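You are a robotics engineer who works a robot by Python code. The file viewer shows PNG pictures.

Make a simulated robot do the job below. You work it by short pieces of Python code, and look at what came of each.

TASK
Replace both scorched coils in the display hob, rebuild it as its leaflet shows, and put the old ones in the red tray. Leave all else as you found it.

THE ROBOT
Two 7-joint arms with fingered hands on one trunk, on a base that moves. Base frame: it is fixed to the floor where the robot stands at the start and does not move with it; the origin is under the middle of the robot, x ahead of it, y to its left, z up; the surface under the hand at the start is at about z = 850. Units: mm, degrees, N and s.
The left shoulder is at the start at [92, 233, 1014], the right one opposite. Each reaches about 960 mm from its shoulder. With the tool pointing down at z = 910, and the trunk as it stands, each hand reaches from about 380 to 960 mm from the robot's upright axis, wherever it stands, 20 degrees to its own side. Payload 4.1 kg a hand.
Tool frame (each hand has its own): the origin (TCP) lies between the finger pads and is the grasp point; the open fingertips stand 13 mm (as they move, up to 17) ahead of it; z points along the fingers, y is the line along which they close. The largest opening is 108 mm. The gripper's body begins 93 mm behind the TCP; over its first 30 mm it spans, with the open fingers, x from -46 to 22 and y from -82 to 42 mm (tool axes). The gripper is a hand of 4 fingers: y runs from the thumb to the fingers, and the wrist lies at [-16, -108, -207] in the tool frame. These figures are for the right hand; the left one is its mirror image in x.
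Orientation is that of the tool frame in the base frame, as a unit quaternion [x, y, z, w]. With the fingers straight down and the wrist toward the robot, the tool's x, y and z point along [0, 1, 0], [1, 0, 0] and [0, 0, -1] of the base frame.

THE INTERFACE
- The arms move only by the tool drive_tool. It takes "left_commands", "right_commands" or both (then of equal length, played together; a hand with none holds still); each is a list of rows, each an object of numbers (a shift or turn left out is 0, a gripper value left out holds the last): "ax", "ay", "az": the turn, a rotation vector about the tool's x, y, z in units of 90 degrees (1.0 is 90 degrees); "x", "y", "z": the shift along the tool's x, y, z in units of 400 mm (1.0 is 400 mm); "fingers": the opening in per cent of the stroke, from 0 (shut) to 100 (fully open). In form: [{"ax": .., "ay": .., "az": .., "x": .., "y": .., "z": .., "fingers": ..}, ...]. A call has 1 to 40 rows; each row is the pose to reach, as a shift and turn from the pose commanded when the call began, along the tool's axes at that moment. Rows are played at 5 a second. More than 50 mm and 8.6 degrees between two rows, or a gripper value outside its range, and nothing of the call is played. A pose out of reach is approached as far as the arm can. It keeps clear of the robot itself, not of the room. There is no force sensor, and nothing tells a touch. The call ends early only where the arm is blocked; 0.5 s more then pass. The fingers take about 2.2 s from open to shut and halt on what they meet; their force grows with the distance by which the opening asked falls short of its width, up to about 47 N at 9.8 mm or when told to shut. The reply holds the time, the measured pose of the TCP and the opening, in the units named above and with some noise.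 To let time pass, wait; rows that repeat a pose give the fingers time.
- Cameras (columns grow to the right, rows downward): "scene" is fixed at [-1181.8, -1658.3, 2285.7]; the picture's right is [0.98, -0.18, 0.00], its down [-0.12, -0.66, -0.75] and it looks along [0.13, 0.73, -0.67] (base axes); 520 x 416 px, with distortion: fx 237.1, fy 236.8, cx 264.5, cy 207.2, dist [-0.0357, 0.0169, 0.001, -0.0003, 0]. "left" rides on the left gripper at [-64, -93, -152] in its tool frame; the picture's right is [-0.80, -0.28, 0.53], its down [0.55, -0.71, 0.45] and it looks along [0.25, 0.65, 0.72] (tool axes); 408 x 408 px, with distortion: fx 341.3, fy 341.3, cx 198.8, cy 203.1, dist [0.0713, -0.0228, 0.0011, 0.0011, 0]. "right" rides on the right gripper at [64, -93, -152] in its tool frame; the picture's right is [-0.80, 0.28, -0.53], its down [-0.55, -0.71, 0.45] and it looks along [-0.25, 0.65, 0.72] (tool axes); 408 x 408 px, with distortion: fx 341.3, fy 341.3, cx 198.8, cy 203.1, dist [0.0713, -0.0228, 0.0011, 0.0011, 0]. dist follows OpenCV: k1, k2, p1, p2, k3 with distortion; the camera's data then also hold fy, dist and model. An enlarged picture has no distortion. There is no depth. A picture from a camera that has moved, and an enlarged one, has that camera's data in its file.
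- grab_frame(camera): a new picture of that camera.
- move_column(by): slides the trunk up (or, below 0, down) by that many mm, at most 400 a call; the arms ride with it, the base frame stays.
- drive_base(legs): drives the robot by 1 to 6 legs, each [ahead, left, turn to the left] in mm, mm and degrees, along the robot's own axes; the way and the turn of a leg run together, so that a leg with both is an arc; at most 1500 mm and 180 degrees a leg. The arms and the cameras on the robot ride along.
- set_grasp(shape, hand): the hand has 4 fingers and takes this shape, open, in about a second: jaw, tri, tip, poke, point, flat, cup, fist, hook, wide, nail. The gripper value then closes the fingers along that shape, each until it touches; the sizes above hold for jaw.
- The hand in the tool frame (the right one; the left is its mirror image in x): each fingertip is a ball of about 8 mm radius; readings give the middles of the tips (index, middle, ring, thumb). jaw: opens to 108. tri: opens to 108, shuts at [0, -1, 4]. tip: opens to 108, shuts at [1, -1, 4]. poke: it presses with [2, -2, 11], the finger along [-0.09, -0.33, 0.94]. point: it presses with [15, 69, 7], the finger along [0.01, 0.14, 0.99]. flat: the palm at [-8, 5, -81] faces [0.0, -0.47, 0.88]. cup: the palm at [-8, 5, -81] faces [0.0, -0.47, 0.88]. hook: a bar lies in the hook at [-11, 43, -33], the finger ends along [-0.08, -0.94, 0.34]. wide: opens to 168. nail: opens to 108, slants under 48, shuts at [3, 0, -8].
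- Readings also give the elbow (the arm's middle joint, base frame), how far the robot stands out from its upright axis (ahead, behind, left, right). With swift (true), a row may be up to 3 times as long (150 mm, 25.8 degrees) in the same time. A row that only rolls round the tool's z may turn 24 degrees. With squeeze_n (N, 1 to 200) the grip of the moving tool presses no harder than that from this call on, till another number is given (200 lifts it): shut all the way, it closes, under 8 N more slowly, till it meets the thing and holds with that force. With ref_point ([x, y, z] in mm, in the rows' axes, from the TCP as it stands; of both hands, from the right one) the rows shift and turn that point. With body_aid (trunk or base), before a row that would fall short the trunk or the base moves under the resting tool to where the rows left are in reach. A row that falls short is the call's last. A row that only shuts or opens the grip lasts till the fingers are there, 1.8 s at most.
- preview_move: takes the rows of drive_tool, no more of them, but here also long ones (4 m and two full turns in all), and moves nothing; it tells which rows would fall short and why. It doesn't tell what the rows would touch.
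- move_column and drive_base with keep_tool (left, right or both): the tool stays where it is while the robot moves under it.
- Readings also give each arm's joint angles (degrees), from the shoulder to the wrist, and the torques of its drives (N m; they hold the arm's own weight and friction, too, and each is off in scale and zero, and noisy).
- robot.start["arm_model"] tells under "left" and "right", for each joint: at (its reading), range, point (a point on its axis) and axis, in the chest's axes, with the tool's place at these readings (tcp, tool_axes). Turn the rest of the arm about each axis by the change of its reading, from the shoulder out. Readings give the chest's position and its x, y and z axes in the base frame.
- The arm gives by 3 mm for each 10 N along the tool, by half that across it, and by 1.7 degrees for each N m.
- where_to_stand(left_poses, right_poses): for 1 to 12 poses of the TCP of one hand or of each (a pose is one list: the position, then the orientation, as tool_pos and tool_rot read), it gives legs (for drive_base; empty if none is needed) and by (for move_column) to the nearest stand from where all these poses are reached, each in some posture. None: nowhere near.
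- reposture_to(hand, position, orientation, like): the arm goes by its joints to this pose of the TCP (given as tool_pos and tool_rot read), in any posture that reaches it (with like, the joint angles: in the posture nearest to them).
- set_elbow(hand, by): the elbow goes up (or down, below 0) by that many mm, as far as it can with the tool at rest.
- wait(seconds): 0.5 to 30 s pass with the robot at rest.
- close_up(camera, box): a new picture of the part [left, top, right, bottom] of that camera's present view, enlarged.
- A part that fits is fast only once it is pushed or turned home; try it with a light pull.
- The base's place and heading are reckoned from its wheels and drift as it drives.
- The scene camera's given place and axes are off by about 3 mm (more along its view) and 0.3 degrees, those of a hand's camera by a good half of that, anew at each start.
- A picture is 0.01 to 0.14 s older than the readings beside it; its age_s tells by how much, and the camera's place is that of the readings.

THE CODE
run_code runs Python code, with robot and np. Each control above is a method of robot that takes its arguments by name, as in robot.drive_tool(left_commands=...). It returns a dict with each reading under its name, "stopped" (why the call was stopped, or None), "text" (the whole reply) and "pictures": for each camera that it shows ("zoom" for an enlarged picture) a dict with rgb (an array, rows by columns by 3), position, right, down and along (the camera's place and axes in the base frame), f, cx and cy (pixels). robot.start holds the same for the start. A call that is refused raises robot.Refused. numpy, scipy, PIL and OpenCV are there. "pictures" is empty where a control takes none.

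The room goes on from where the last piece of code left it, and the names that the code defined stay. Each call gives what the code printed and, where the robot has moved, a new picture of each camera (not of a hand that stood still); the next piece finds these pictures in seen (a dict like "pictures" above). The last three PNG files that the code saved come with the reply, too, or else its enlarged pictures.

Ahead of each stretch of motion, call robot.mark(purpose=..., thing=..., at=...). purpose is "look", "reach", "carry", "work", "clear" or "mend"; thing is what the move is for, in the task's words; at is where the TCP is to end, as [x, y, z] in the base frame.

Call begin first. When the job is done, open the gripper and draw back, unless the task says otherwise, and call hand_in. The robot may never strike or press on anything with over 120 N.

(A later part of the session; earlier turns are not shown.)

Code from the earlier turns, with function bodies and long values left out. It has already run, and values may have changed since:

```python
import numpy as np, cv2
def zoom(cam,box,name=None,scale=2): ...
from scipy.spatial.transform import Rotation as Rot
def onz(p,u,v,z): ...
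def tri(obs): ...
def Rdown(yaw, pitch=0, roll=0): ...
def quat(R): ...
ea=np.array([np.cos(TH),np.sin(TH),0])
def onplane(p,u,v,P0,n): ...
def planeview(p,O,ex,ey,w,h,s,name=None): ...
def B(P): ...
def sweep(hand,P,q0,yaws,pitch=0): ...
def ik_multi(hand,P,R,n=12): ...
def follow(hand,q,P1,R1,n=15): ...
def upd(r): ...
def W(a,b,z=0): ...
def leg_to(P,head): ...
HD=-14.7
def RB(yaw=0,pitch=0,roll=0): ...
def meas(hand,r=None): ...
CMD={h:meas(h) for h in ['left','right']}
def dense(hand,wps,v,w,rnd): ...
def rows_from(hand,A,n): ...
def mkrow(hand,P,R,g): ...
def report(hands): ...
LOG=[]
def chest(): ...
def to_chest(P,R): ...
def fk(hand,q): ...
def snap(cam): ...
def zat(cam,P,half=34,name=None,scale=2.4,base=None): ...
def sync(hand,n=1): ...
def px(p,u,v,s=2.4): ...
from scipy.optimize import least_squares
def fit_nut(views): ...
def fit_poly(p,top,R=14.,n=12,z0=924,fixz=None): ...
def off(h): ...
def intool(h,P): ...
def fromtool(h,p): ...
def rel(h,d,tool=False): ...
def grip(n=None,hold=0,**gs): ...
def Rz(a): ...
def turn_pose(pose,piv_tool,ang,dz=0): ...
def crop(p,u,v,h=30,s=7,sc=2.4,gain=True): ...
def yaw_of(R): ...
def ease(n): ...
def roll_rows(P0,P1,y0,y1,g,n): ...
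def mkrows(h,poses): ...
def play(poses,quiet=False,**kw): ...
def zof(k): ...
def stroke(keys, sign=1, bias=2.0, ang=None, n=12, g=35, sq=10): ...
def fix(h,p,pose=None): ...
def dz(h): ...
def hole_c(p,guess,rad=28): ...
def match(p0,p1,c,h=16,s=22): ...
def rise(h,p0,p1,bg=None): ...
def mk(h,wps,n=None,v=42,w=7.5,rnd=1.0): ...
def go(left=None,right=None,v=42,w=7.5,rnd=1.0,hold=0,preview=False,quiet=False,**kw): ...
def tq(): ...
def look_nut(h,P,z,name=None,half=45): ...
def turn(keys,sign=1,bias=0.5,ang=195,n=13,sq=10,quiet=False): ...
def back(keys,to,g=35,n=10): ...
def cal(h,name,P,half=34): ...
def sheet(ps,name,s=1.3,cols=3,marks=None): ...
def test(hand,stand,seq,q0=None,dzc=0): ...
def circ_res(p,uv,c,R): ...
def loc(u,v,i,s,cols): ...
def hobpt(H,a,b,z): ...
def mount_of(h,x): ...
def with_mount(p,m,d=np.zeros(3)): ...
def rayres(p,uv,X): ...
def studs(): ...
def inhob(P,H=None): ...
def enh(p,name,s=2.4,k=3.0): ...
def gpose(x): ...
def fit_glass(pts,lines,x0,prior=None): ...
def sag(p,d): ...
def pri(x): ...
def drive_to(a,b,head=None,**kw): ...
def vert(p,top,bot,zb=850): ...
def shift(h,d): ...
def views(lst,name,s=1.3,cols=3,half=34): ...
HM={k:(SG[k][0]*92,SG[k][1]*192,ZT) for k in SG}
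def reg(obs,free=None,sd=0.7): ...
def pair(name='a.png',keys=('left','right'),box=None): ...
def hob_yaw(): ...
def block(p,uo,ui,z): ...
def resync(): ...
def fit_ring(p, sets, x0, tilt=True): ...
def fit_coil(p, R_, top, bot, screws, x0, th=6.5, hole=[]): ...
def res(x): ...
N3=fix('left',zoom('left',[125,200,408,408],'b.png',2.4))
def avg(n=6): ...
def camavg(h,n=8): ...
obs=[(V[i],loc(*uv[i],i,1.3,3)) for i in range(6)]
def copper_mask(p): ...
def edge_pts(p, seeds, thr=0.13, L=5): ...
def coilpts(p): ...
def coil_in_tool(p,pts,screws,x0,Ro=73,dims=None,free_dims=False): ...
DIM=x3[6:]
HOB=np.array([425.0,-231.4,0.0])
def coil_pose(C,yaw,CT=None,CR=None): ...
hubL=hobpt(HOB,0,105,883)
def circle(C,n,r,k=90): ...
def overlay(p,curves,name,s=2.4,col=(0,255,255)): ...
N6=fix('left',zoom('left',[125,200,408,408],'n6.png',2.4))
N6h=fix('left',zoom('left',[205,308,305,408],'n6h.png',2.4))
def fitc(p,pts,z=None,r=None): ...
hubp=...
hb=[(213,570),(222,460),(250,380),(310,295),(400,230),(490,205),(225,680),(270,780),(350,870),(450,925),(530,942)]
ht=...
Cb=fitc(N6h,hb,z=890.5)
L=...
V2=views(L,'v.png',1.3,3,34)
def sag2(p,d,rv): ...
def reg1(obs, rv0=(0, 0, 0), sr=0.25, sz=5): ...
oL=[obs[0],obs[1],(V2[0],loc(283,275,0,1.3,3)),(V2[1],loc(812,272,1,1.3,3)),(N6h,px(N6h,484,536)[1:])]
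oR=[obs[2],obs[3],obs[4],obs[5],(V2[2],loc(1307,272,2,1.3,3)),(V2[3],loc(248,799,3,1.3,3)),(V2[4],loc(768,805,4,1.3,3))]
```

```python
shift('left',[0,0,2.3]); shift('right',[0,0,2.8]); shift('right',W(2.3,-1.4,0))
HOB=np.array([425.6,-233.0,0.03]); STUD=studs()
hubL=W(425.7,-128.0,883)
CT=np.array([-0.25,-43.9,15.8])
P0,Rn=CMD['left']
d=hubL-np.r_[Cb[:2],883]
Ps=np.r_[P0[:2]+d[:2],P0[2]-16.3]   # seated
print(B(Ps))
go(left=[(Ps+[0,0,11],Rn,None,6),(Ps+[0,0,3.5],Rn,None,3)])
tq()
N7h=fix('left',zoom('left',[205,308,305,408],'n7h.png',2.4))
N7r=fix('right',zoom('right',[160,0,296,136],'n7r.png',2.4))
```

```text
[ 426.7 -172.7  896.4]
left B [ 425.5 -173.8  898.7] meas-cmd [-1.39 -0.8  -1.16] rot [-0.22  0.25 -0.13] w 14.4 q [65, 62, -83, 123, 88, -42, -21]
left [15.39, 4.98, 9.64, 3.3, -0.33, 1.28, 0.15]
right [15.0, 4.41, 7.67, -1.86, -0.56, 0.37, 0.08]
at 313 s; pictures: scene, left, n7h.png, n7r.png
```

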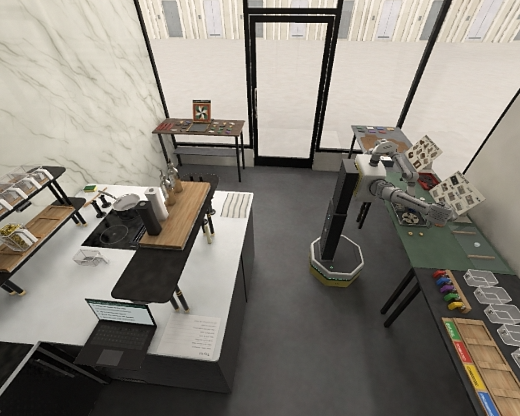

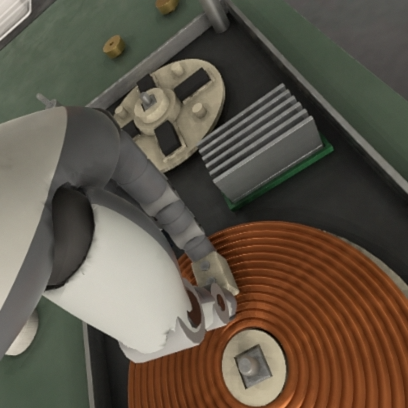

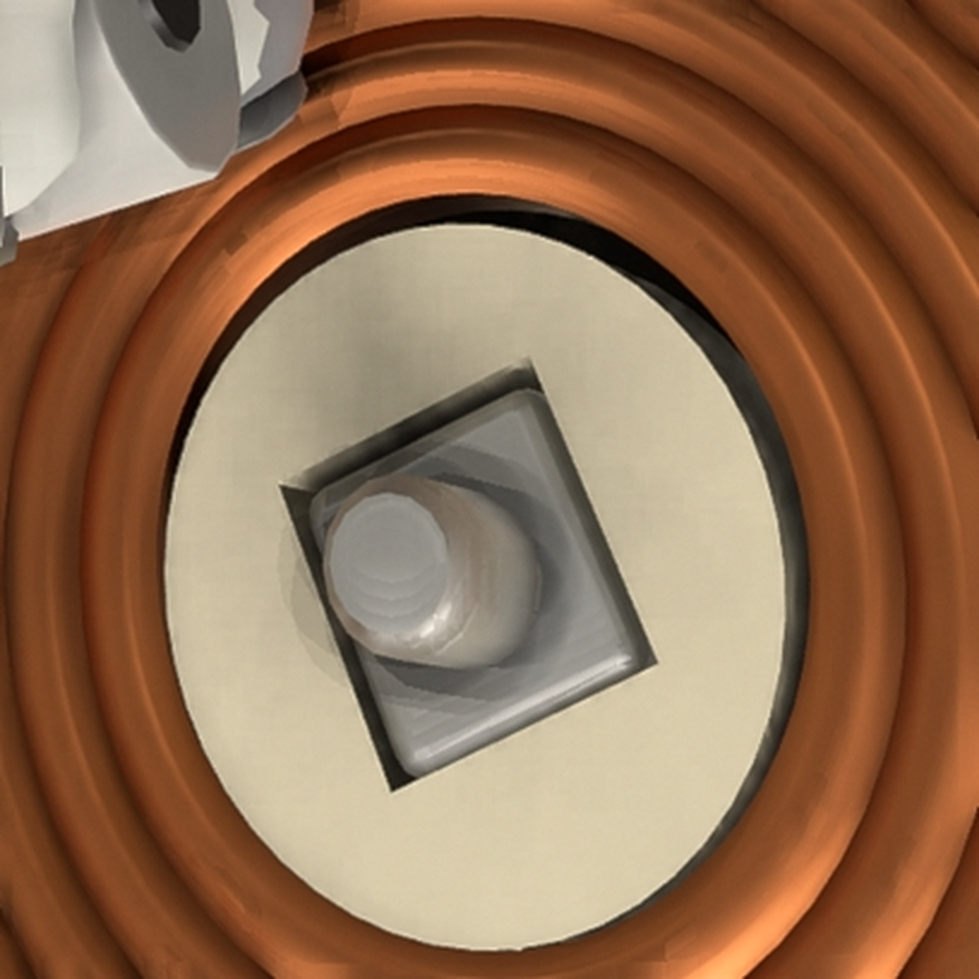

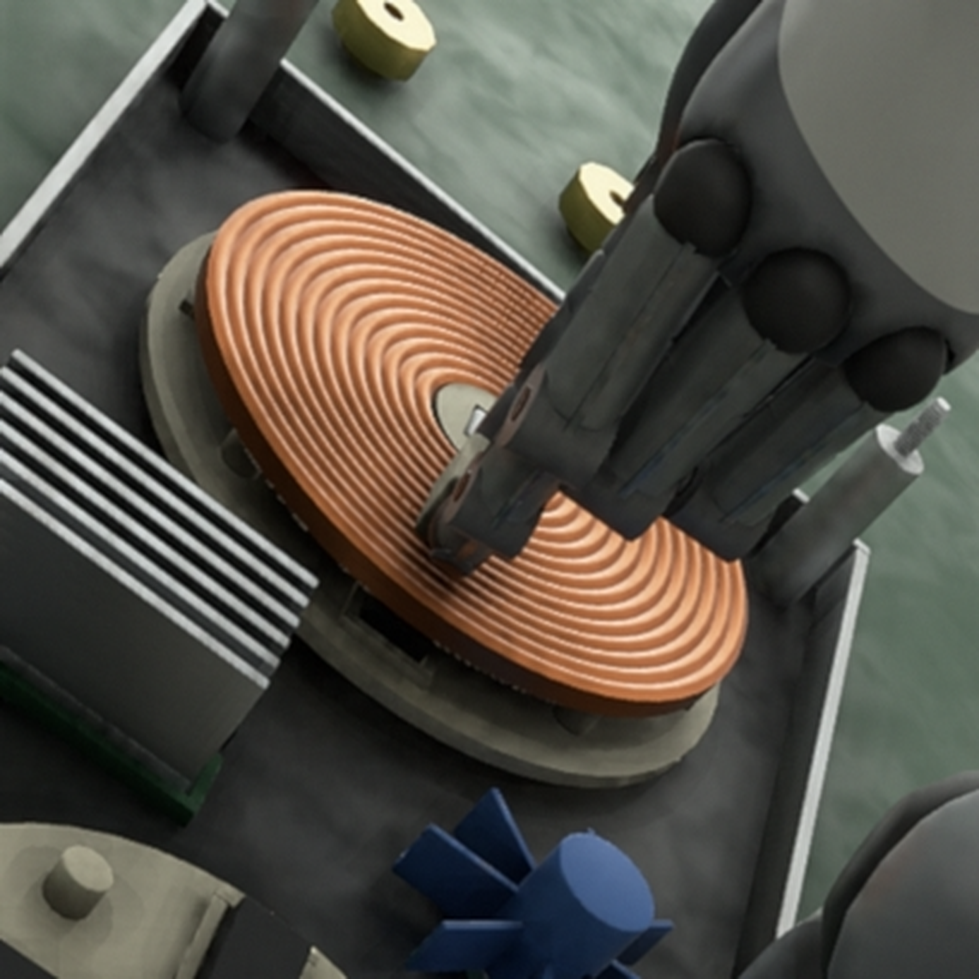

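```python
go(left=[(Ps+[0,0,0.2],Rn,None,3)]); tq()
N8h=fix('left',zoom('left',[205,308,305,408]))
robot.mark(purpose='clear',thing='new large coil',at=[float(v) for v in Ps+[0,0,60]])
grip(left=28)
N9=fix('left',zoom('left',[125,200,408,408],'n9.png',2.4))
HOLD=np.array([415.2,-240.5,-1.24])
def renew(a,b,z): return hobpt(HOB,*inhob(W(a,b,z),HOLD))
for nm,p_ in dict(small=(642,-380,857),block=(686,-391,872),capL=(627,-89,863),capR=(609,-261,863),knob=(788,-648,887),corner=(678,-438,874)).items(): print(nm,B(renew(*p_)))
blk=renew(686,-391,935)
go(left=[(Ps+[0,0,45],Rn,None,20),(W(470,-220,965),RB(-78),30),(blk+[0,0,25]-30*ea,RB(-24),30),(blk,RB(-24),30,25)],preview=True)
```

```text
left B [ 424.9 -174.1  896.2] meas-cmd [-2.09 -0.9  -0.36] rot [-0.11  0.24 -0.24] w 14.5 q [65, 62, -83, 123, 87, -42, -21]
left [15.08, 4.77, 9.43, 3.59, -0.32, 1.31, -0.06]
right [14.48, 3.5, 8.25, -2.52, -0.58, 0.33, 0.1]
left B [ 424.9 -173.5  896.2] meas-cmd [-1.89 -0.4  -0.36] rot [-0.33  0.27 -0.12] w 36.3 q [65, 62, -83, 123, 88, -42, -21]
  tips [[-0.1, 26.2, 4.1], [10.4, -4.4, -52.6], [27.3, -7.0, -61.1], [2.2, -22.8, 2.5]]
small [ 655.4 -367.4  857. ]
block [ 699.7 -377.5  872. ]
capL [634.  -76.8 863. ]
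capR [ 619.8 -249.2  863. ]
knob [ 807.3 -632.1  887. ]
corner [ 692.7 -424.6  874. ]
15 rows; every row is in reach
at 316 s; pictures: scene, left, n9.png
```

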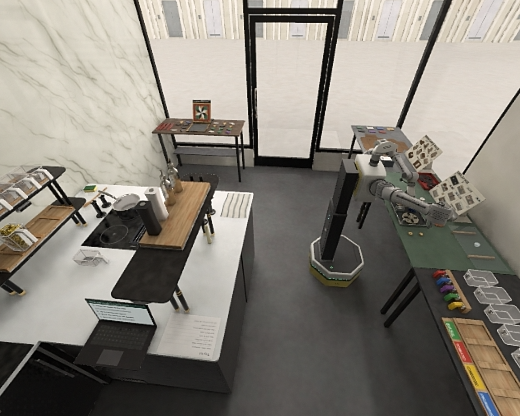

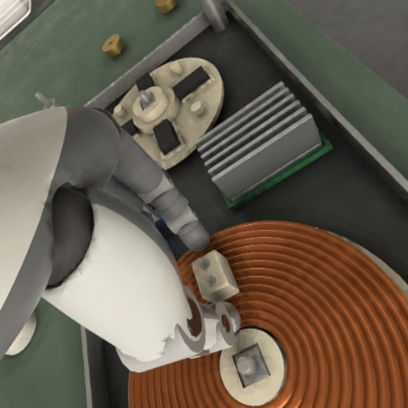

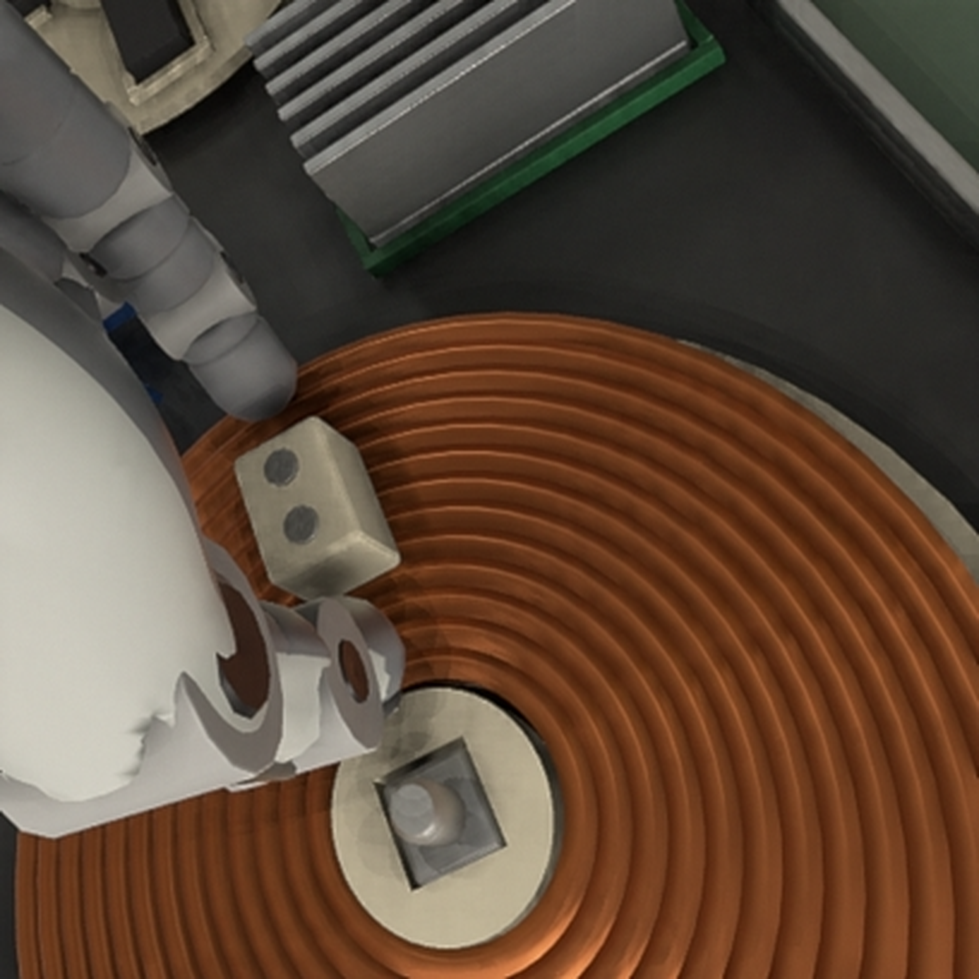

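```python
robot.mark(purpose='reach',thing='new small coil',at=[float(v) for v in renew(686,-391,870.2)])
blk=renew(686,-391,915)
go(left=[(Ps+[0,0,45],Rn,None,20),(W(470,-220,965),RB(-78),30),(blk+[0,0,40]-25*ea,RB(-24),30),(blk,RB(-24),30,20)])
S1=fix('left',zoom('left',[125,200,408,408],'s1.png',2.4))
S1r=fix('right',zoom('right',[160,0,296,136],'s1r.png',2.4))
```

```text
left B [ 698.3 -378.3  912.5] meas-cmd [-1.56 -0.52 -2.5 ] rot [-0.15  0.31  0.14] w 31.9 q [73, 19, -78, 70, 48, -53, 53]
at 320 s; pictures: scene, left, s1.png, s1r.png
```

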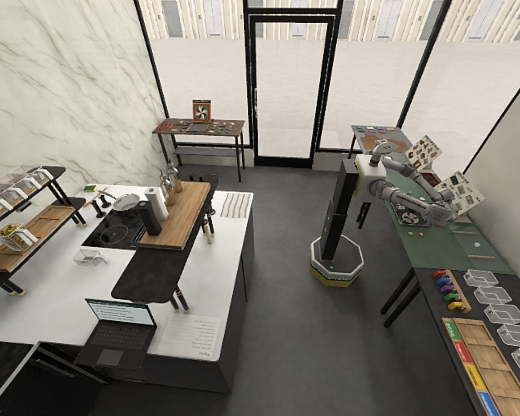

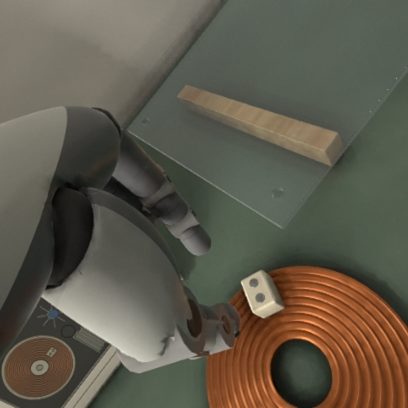

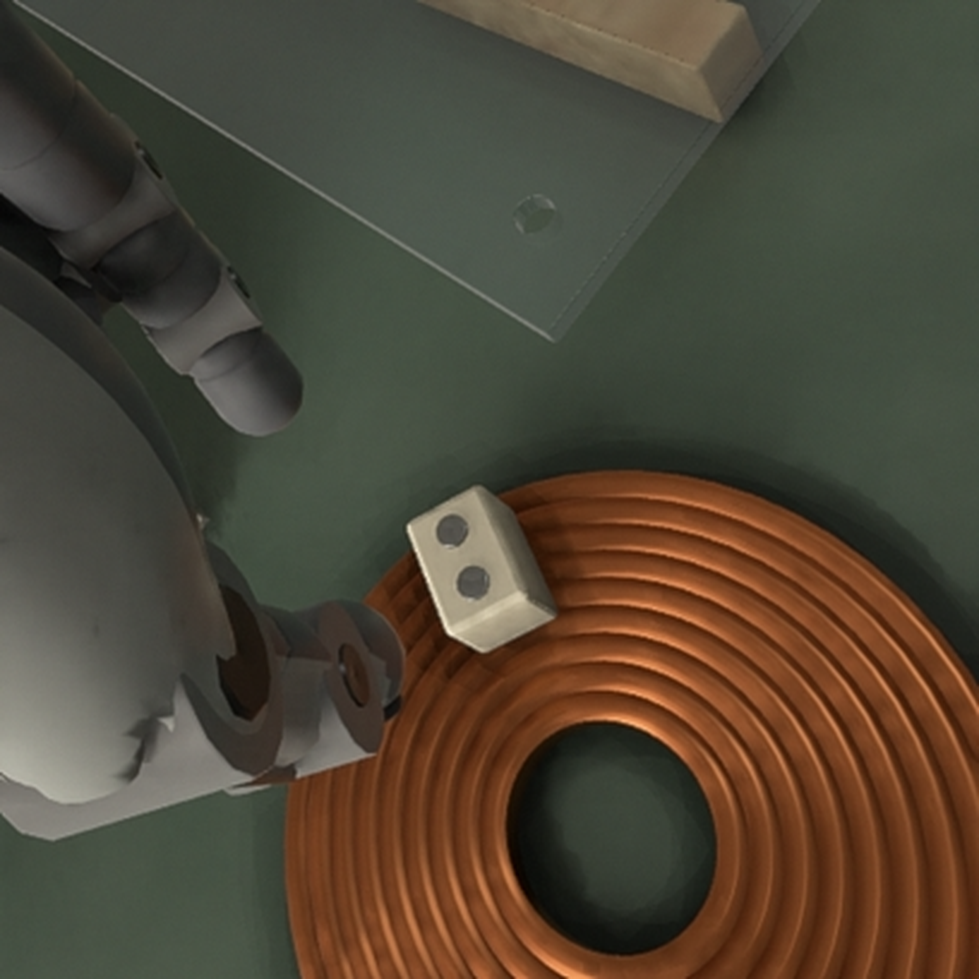

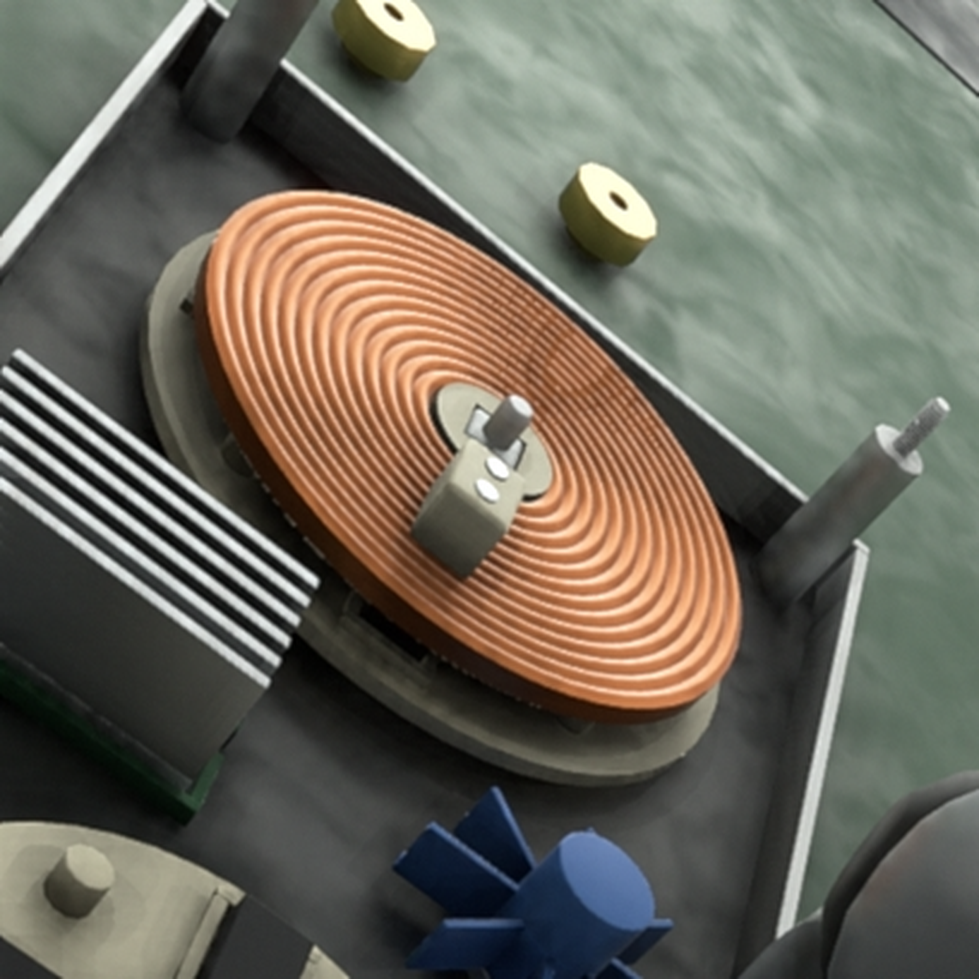

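```python
shift('left',[0,0,-2.3]); shift('right',[0,0,-2.8])
S1=fix('left',S1)
c,yw,dd=block(S1,px(S1,452,530)[1:],px(S1,473,581)[1:],872); print(B(c),yw,dd)
top=[(520,487),(580,473),(640,470),(710,482),(780,511),(850,561),(920,630),(970,700),(370,591),(290,800),(285,860),(296,950)]
hT=[(718,840),(708,790),(680,750),(640,726),(600,720),(555,733),(520,770),(506,825),(515,885),(550,930),(620,954),(680,935),(710,890)]
Co=fitc(S1,top,z=855.5); Ci=fitc(S1,hT,z=855.5)
fitc(S1,top,r=57.7)
print(np.degrees(np.arctan2(*(c-Ci)[[1,0]]))-HD, np.linalg.norm((c-Ci)[:2]))
print('glass hole',B(onz(*px(S1,535,214),874)))
```

```text
[ 693.3 -385.7  872. ] -25.995293381955324 9.848636452731428
[ 655.6 -365.9  855.5] r 57.77 res 0.57
[ 653.8 -365.9  855.5] r 16.92 res 0.57
[ 655.5 -365.9  855.8] r 57.7 res 0.57
-26.219524635650426 44.20103638290781
glass hole [ 722.3 -443.8  874. ]
at 320 s; pictures: none, as the robot has not moved
```

```python
Rg=RB(-26.1); Pg=c-Rg@np.array([-0.7,-0.5,0]); Pg[2]=870.4
Pg+=np.array([0,0,0.])
go(left=[(Pg+[0,0,22],Rg,28,20),(Pg,Rg,28,9)])
S2=fix('left',zoom('left',[125,200,408,408],'s2.png',2.4)); tq()
print(Rg.T@(block(S2,px(S2,281,467)[1:],px(S2,300,524)[1:],872)[0]-Pg))
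```

```text
left B [ 693.3 -386.5  871.9] meas-cmd [-1.11 -1.01  1.5 ] rot [-0.1   0.21  0.09] w 30.7 q [70, 16, -79, 66, 46, -49, 51]
left [19.99, 2.67, 7.73, 2.38, -0.92, 0.93, 0.07]
right [14.83, 3.3, 7.35, -2.31, -0.6, 0.36, 0.03]
[-1.42 -0.19 -1.6 ]
at 321 s; pictures: scene, left, s2.png
```

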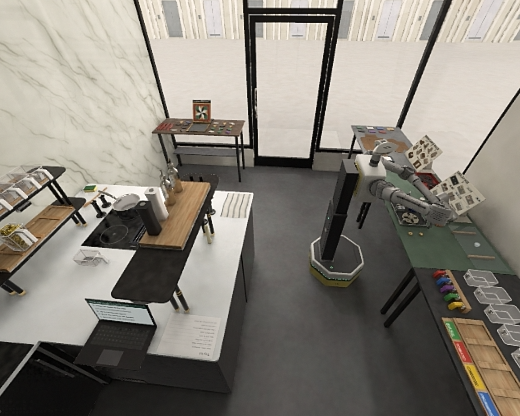

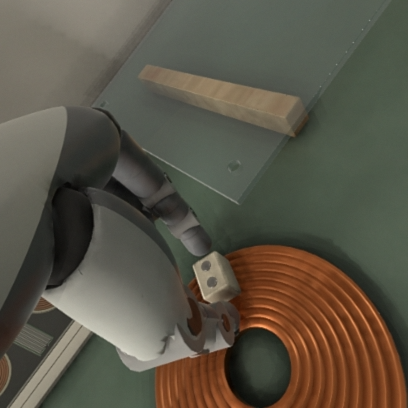

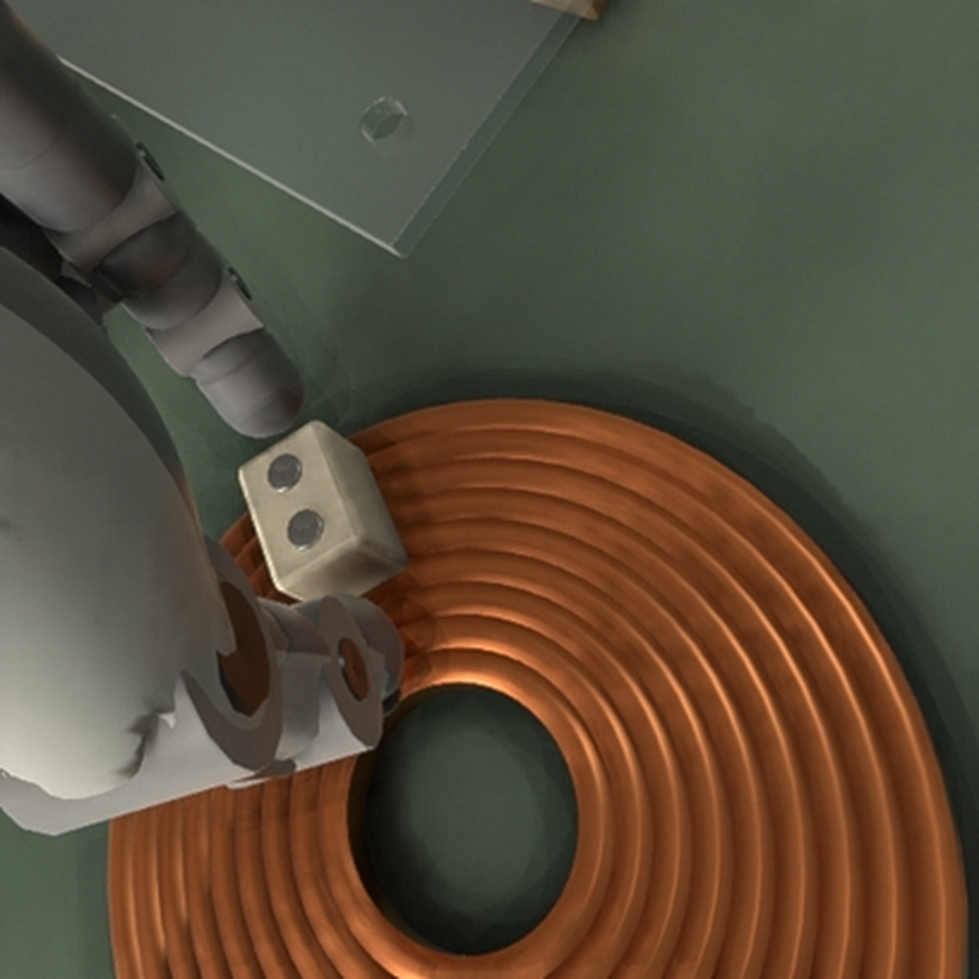

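```python
for a_,b_ in (((535,214),(386,122)),((452,530),(284,471)),((473,581),(305,528))):
    X,e=tri([px(S1,*a_),px(S2,*b_)]); print(B(X),e,Rg.T@(X-Pg))
print(Rg.T@(block(S2,px(S2,284,471)[1:],px(S2,305,528)[1:],872)[0]-Pg))
P3,R3=N3['pose']; print(R3.T@(block(N3,px(N3,276,467)[1:],px(N3,296,523)[1:],872)[0]-P3))
print(B(onz(*px(S2,386,122),874)))
```

```text
[ 728.9 -446.6  864.4] [0.37, 0.37] [-39.33  58.51   5.96]
[ 700.8 -387.9  866.6] [0.28, 0.28] [0.64 7.16 3.76]
[ 692.5 -383.2  865. ] [0.19, 0.19] [ 1.19 -2.31  5.43]
[-1.8  -1.13 -1.6 ]
[-0.84  0.16 -1.8 ]
[ 720.  -444.1  874. ]
at 321 s; pictures: none, as the robot has not moved
```

```python
for l in LOG[-12:]: print(l['t'],B(l['left_tool_pos']),l['left_joint torques'],np.round(l['left_joint angles']).astype(int).tolist(),l['left_fingertips'][0],l['left_fingertips'][3])
```

```text
288.2 [ 588.1  331.7 1000.4] [15.56, 4.86, 8.53, 0.68, -0.67, 1.01, 0.05] [72, 71, -80, 121, 80, -39, 8] [0.8, 25.1, 4.0] [3.2, -25.1, 3.0]
290.3 [ 587.8  331.9 1000.5] [15.12, 5.45, 10.66, 0.29, -0.56, 1.19, 0.0] [72, 71, -80, 121, 80, -39, 8] [0.8, 25.1, 4.0] [3.2, -25.1, 3.0]
292.0 [ 587.8  331.8 1000.6] [15.28, 6.2, 9.18, 0.76, -0.61, 1.29, 0.03] [72, 71, -80, 121, 80, -39, 8] [0.8, 25.1, 4.0] [3.2, -25.1, 3.0]
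296.8 [532.3 119.2 898.5] [18.71, 2.84, 9.24, 1.94, 0.17, 0.07, 0.11] [74, 26, -75, 84, 115, -79, -86] [-0.1, 23.8, 5.1] [3.2, -25.1, 3.0]
297.9 [532.3 116.4 871.4] [18.22, 2.92, 7.8, 1.97, -0.12, 0.31, -0.09] [72, 24, -76, 82, 114, -78, -87] [-0.1, 23.8, 5.1] [3.2, -25.1, 3.0]
302.3 [531.3 117.1 979.9] [20.62, 5.17, 10.52, 1.77, 0.12, 0.07, -0.02] [79, 29, -70, 88, 120, -83, -80] [-0.4, 13.8, 4.2] [-1.0, -16.9, 2.5]
305.2 [483.  272.1 974.9] [16.72, 6.28, 9.94, 1.89, -0.5, 1.26, 0.13] [71, 68, -79, 130, 94, -42, -20] [-0.4, 13.8, 4.2] [-1.0, -16.9, 2.5]
311.0 [ 425.8 -171.2  910.3] [15.11, 5.36, 9.76, 3.14, -0.53, 1.28, -0.01] [66, 63, -82, 124, 90, -42, -21] [-0.4, 13.8, 4.2] [-1.0, -16.9, 2.5]
312.7 [ 425.5 -173.8  898.7] [15.39, 4.98, 9.64, 3.3, -0.33, 1.28, 0.15] [65, 62, -83, 123, 88, -42, -21] [-0.4, 13.8, 4.2] [-1.0, -16.9, 2.5]
314.0 [ 424.9 -174.1  896.2] [15.08, 4.77, 9.43, 3.59, -0.32, 1.31, -0.06] [65, 62, -83, 123, 87, -42, -21] [-0.4, 13.8, 4.2] [-1.0, -16.9, 2.5]
319.9 [ 698.3 -378.3  912.5] [20.48, 3.9, 8.71, 1.63, -0.93, 0.85, 0.1] [73, 19, -78, 70, 48, -53, 53] [0.8, 24.1, 3.5] [2.2, -24.5, 2.8]
321.5 [ 693.3 -386.5  871.9] [19.99, 2.67, 7.73, 2.38, -0.92, 0.93, 0.07] [70, 16, -79, 66, 46, -49, 51] [0.7, 22.3, 5.3] [0.9, -24.0, 3.4]
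at 321 s; pictures: none, as the robot has not moved
```

```python
Pg2=Pg+Rg@np.array([-0.3,-0.6,0.8])
play({'left':[(Pg2,Rg,28)]},quiet=True)
grip(n=32,hold=2,left=0)
S3=fix('left',zoom('left',[125,200,408,408],'s3.png',2.4))
robot.mark(purpose='carry',thing='new small coil',at=[float(v) for v in hobpt(HOB,0.3,-169.3,897)])
go(left=[(Pg2+[0,0,12],Rg,None,6),(Pg2+[0,0,40],Rg,None,14)])
S4=fix('left',zoom('left',[125,200,408,408],'s4.png',2.4))
```

```text
left B [ 692.2 -386.7  870.6] meas-cmd [-1.56 -1.07  1.  ] rot [0.01 0.26 0.09] w 14.1 q [70, 16, -79, 66, 46, -49, 51]
  tips [[-1.1, 14.5, 4.0], [8.8, -2.8, -61.5], [27.1, -6.3, -70.2], [-0.5, -17.4, 3.2]]
left B [ 693.  -387.   910.2] meas-cmd [-0.86 -1.57  0.6 ] rot [-0.26  0.01 -0.02] w 13.8 q [73, 19, -78, 71, 48, -52, 52]
at 326 s; pictures: scene, left, s3.png, s4.png
```

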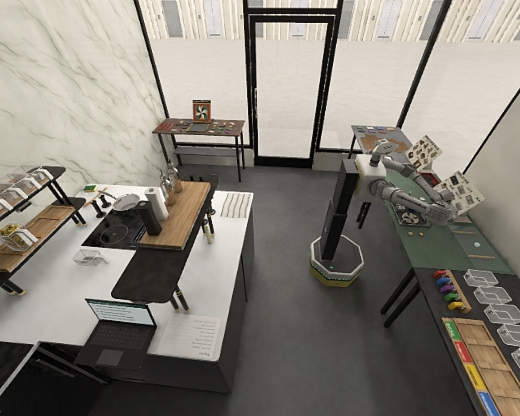

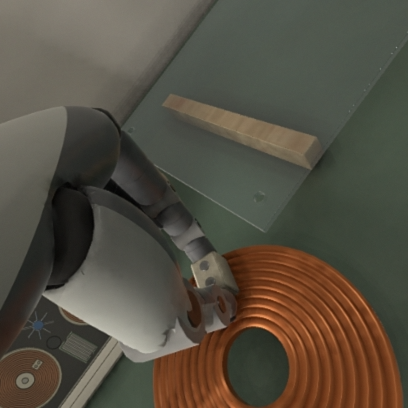

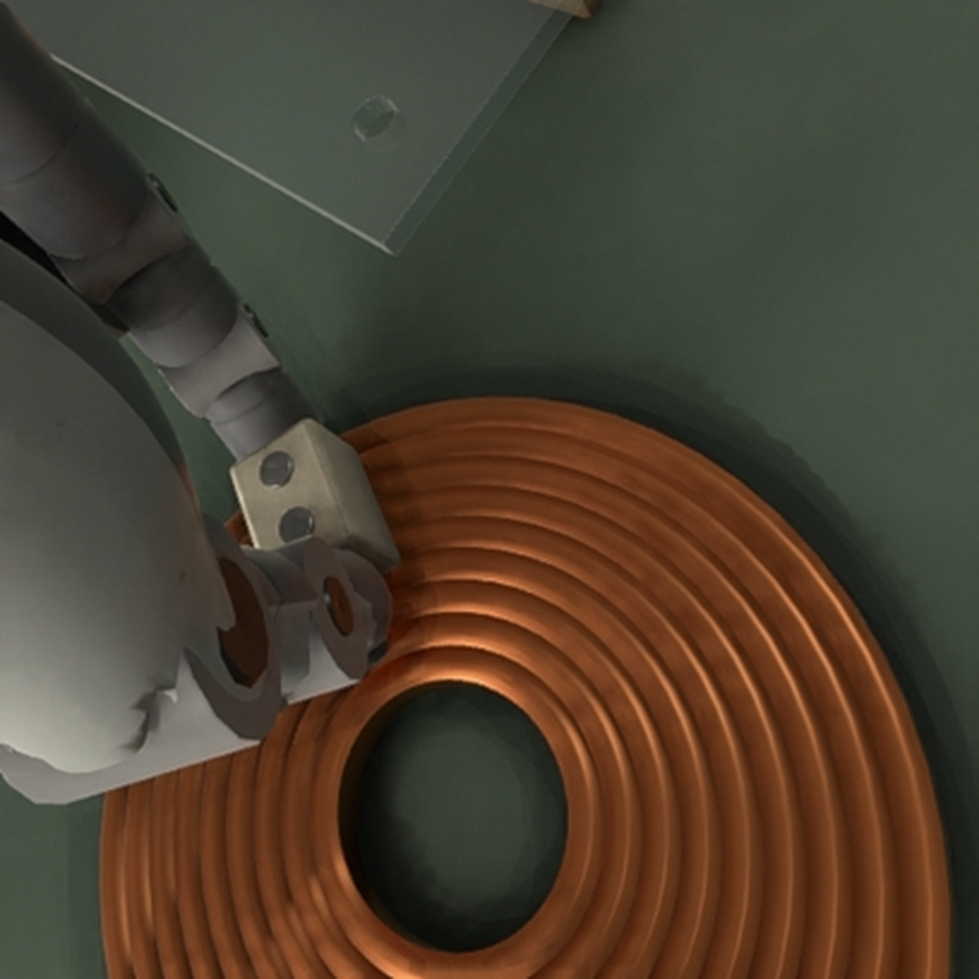

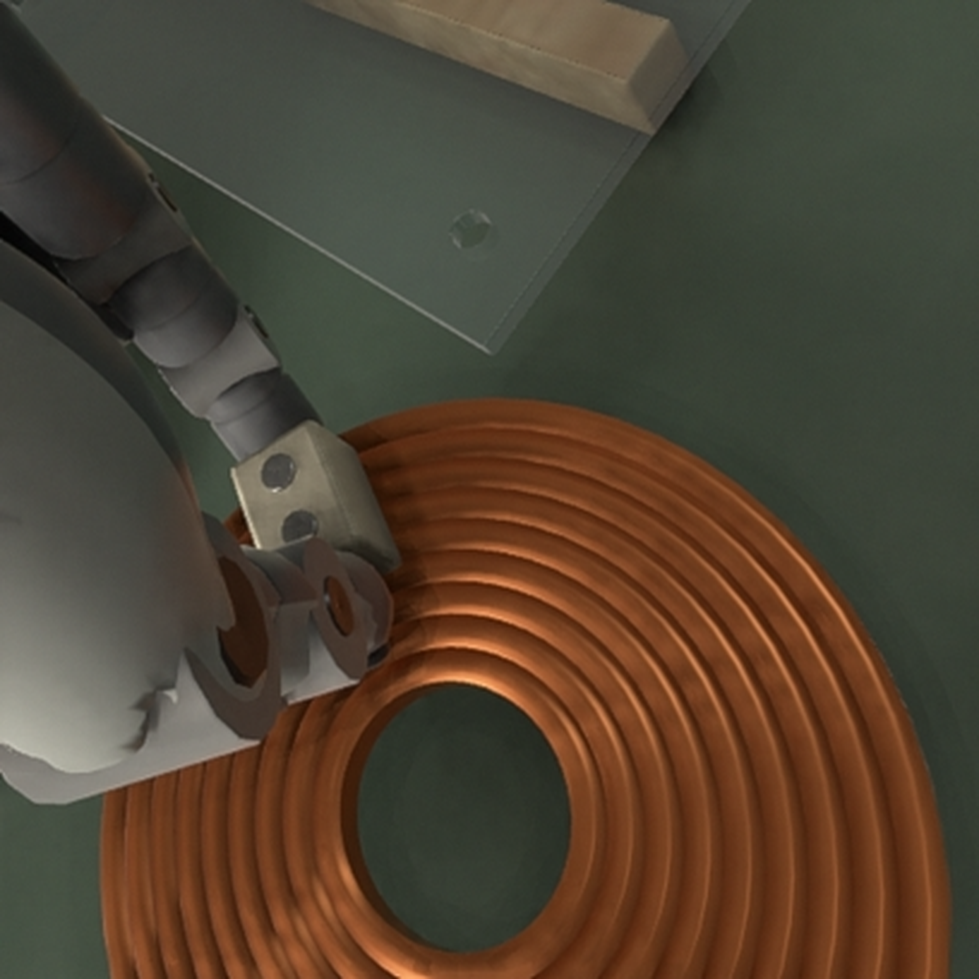

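```python
outer=[(360,430),(420,408),(490,399),(560,403),(640,426),(720,470),(800,543),(870,640),(920,750),(946,860),(948,950),(103,810),(99,870),(106,950)]
holeT=[(571,810),(563,760),(543,721),(503,692),(569,855),(549,905),(503,942)]
holeB=[(358,800),(365,758),(390,715),(362,860),(385,912),(420,941)]
xs3,r3=coil_in_tool(S3,coilpts(S3),[(49,(275,468)),(39,(297,524))],[0,-45,13,0,0,0],Ro=58,free_dims=True); print(xs3,r3)
DIMS=xs3[6:]
xs4,r4=coil_in_tool(S4,coilpts(S4),[(49,(278,471)),(39,(300,527))],[0,-45,13,0,0,0],dims=DIMS); print(xs4,r4)
print(coil_in_tool(S3,coilpts(S3),[(49,(275,468)),(39,(297,524))],[0,-45,13,0,0,0],dims=DIMS)[0])
```

```text
[ -0.85 -44.62  12.36   0.    -0.01   0.18  58.86  16.86   5.63] [ 0.  -0.   0.1  0.  -0.1  0.1 -0.   0.2  0.1  0.1 -0.  -0.1 -0.3 -0.   0.1 -0.1 -0.1 -0.2 -0.2 -0.2 -0.3 -1.3 -0.8  1.1  0.5  0.9  0.4  0.3  0.3  0.   0.4  0.  -0.1  0.2]
[ -0.61 -44.8   13.54  -1.26   0.29   0.63] [ 0.3  0.3  0.  -0.  -0.1 -0.1 -0.2 -0.1 -0.2 -0.  -0.2  0.   0.2  0.2  0.1  0.1 -0.   0.   0.1 -0.3 -0.5 -0.9 -0.6 -0.4 -0.9  0.9  0.3  0.3  0.2  0.   0.4]
[ -0.97 -44.86  11.47   0.75  -0.61   0.35]
at 326 s; pictures: none, as the robot has not moved
```

```python
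CTs=np.array([-0.6,-44.7,13.9]); CRs=Rot.from_rotvec(np.radians([-1.6,0.6,0.4])).as_matrix()
HOB=np.array([425.3,-232.3,0.03]); STUD=studs()
hubR=hobpt(HOB,0.3,-125.3,883); yawL=hob_yaw()-90
Pn,Rn=coil_pose(hubR+[0,0,14],yawL,CTs,CRs); print(B(Pn))
wp=[(W(670,-388,958),RB(-35),None,22),(W(470,-400,960),RB(-84),None,32),(Pn+[0,0,25],Rn,None,22),(Pn,Rn,None,12)]
if go(left=wp,preview=True):
    go(left=wp,w=6.5)
    S5=fix('left',zoom('left',[125,200,408,408],'s5.png',2.4))
    S5h=fix('left',zoom('left',[205,308,305,408],'s5h.png',2.4))
    S5r=fix('right',zoom('right',[110,70,270,230],'s5r.png',2.4))
```

```text
[ 426.7 -402.7  909.6]
16 rows; every row is in reach
left B [ 425.7 -403.7  910.9] meas-cmd [-1.26 -0.71  1.26] rot [-0.46  0.46 -0.02] w 13.2 q [72, 33, -84, 113, 69, -45, 8]
at 329 s; pictures: scene, left, s5.png, s5h.png, s5r.png
```

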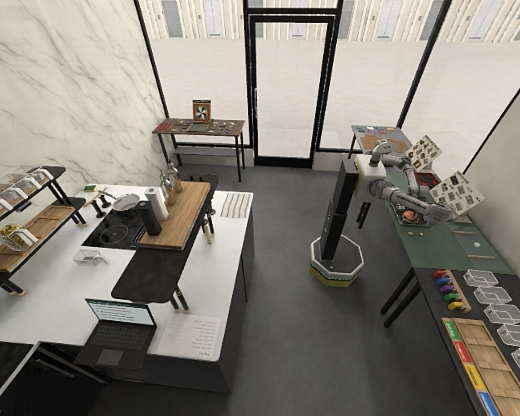

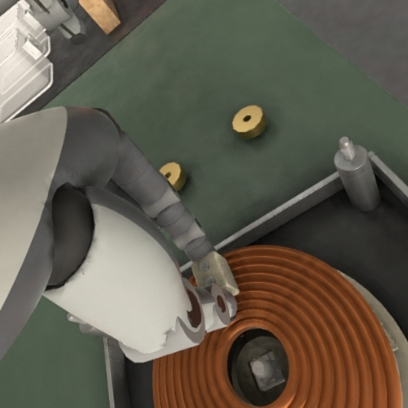

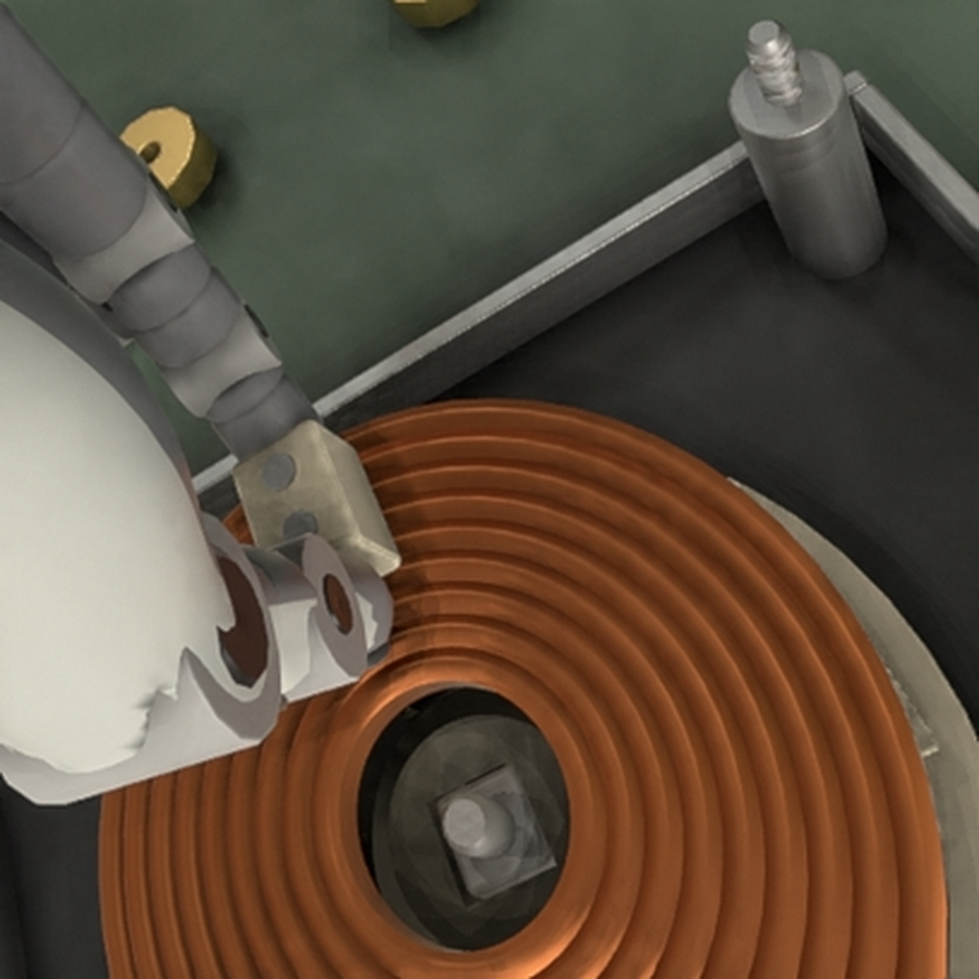

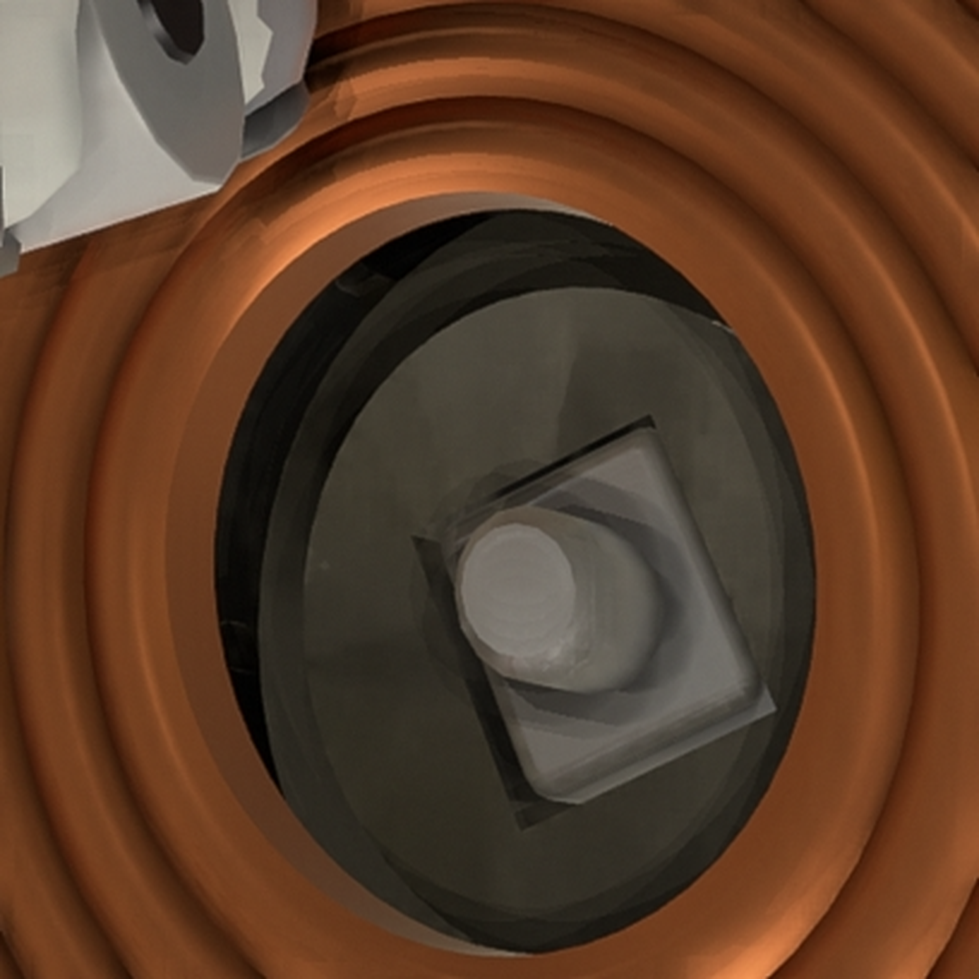

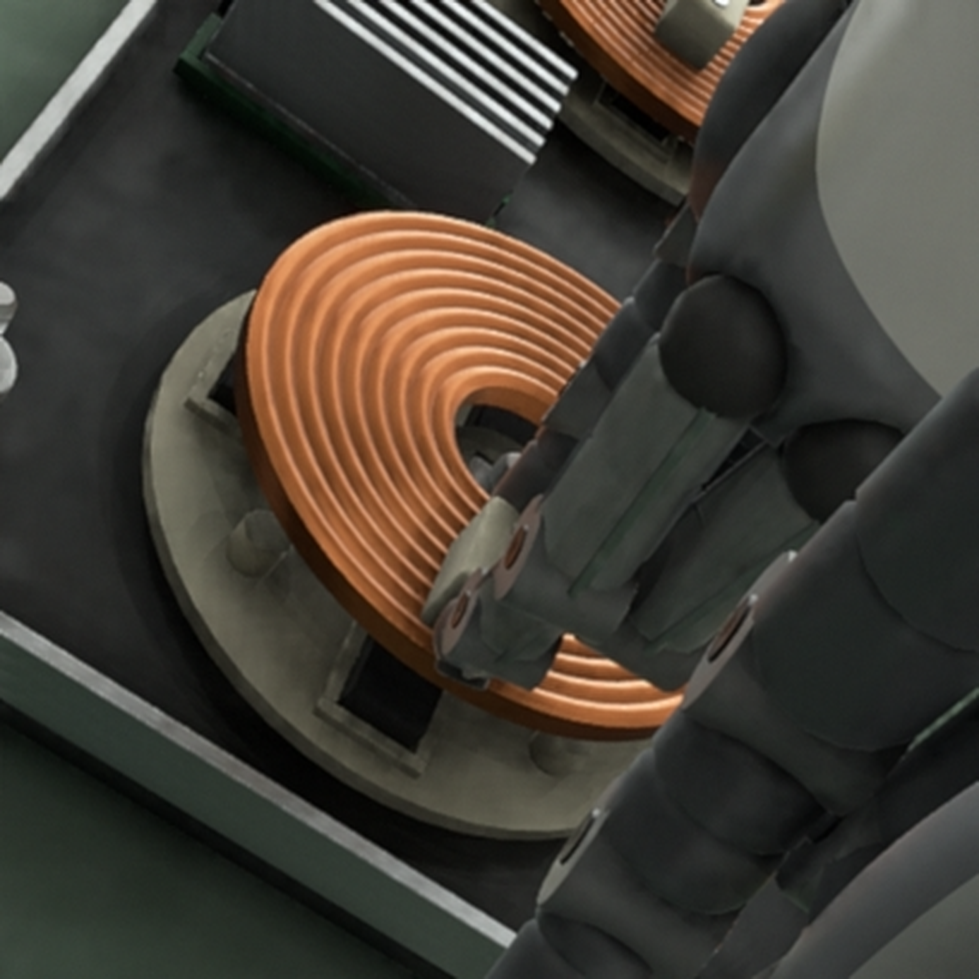

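```python
hubp=[(303,600),(318,490),(370,385),(450,315),(520,293),(585,287),(660,298),(310,700),(345,800)]
hb=[(216,570),(225,460),(255,380),(312,297),(400,234),(495,210),(228,690),(275,790),(350,872),(450,932),(520,952)]
ht=[(166,540),(180,425),(240,315),(330,232),(420,197),(490,192),(180,690),(240,818),(330,903),(430,946),(817,590),(803,475),(758,362),(688,277),(620,228),(803,700),(758,805),(680,893),(600,940)]
print('aim',B(hubR))
Ch=fitc(S5h,hubp,z=884); Ct=fitc(S5h,ht,z=895.5); Cb=fitc(S5h,hb,z=890.5)
sq=np.array([onz(*px(S5h,*u),884) for u in [(413,535),(651,415),(776,709),(522,829)]]); print('square',B(sq.mean(0)),np.linalg.norm(sq-np.roll(sq,1,0),axis=1))
sq6=np.array([onz(*px(N6h,*u),884) for u in [(376,463),(611,341),(486,749)]]); print('square L',B((sq6[1]+sq6[2])/2),np.linalg.norm(sq6[1]-sq6[0]),np.linalg.norm(sq6[2]-sq6[0]))
print('pin',B(onz(*px(S5h,517,590),893)), 'NR',inhob(onz(*px(S5,764,36),919.3)))
```

```text
aim [ 425.7 -357.6  883. ]
[ 425.6 -355.9  884. ] r 15.56 res 0.21
[ 425.7 -357.8  895.5] r 16.78 res 0.21
[ 425.6 -357.9  890.5] r 16.5 res 0.19
square [ 425.3 -355.5  884. ] [14.32 14.4  14.34 14.42]
square L [ 424.9 -127.7  884. ] 14.5309468495039 14.479618812131783
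pin [ 425.1 -356.1  893. ] NR [ -90.39 -188.04  919.3 ]
at 329 s; pictures: none, as the robot has not moved
```

```python
P0,Rn=CMD['left']
Ps=P0+W(0.1,2.0,0)+[0,0,-14.3]
go(left=[(Ps+[0,0,11],Rn,None,5),(Ps,Rn,None,3)]); tq()
S6h=fix('left',zoom('left',[205,308,305,408],'s6h.png',2.4))
S6r=fix('right',zoom('right',[110,70,270,230],'s6r.png',2.4))
```

```text
left B [ 426.  -402.9  896.1] meas-cmd [-1.35 -1.92  0.76] rot [-0.46  0.46 -0.02] w 13.1 q [71, 33, -84, 112, 68, -44, 7]
left [17.27, 2.41, 10.04, 4.06, -0.53, 1.21, 0.07]
right [14.38, 3.54, 7.81, -2.38, -0.56, 0.35, 0.1]
at 331 s; pictures: scene, left, s6h.png, s6r.png
```

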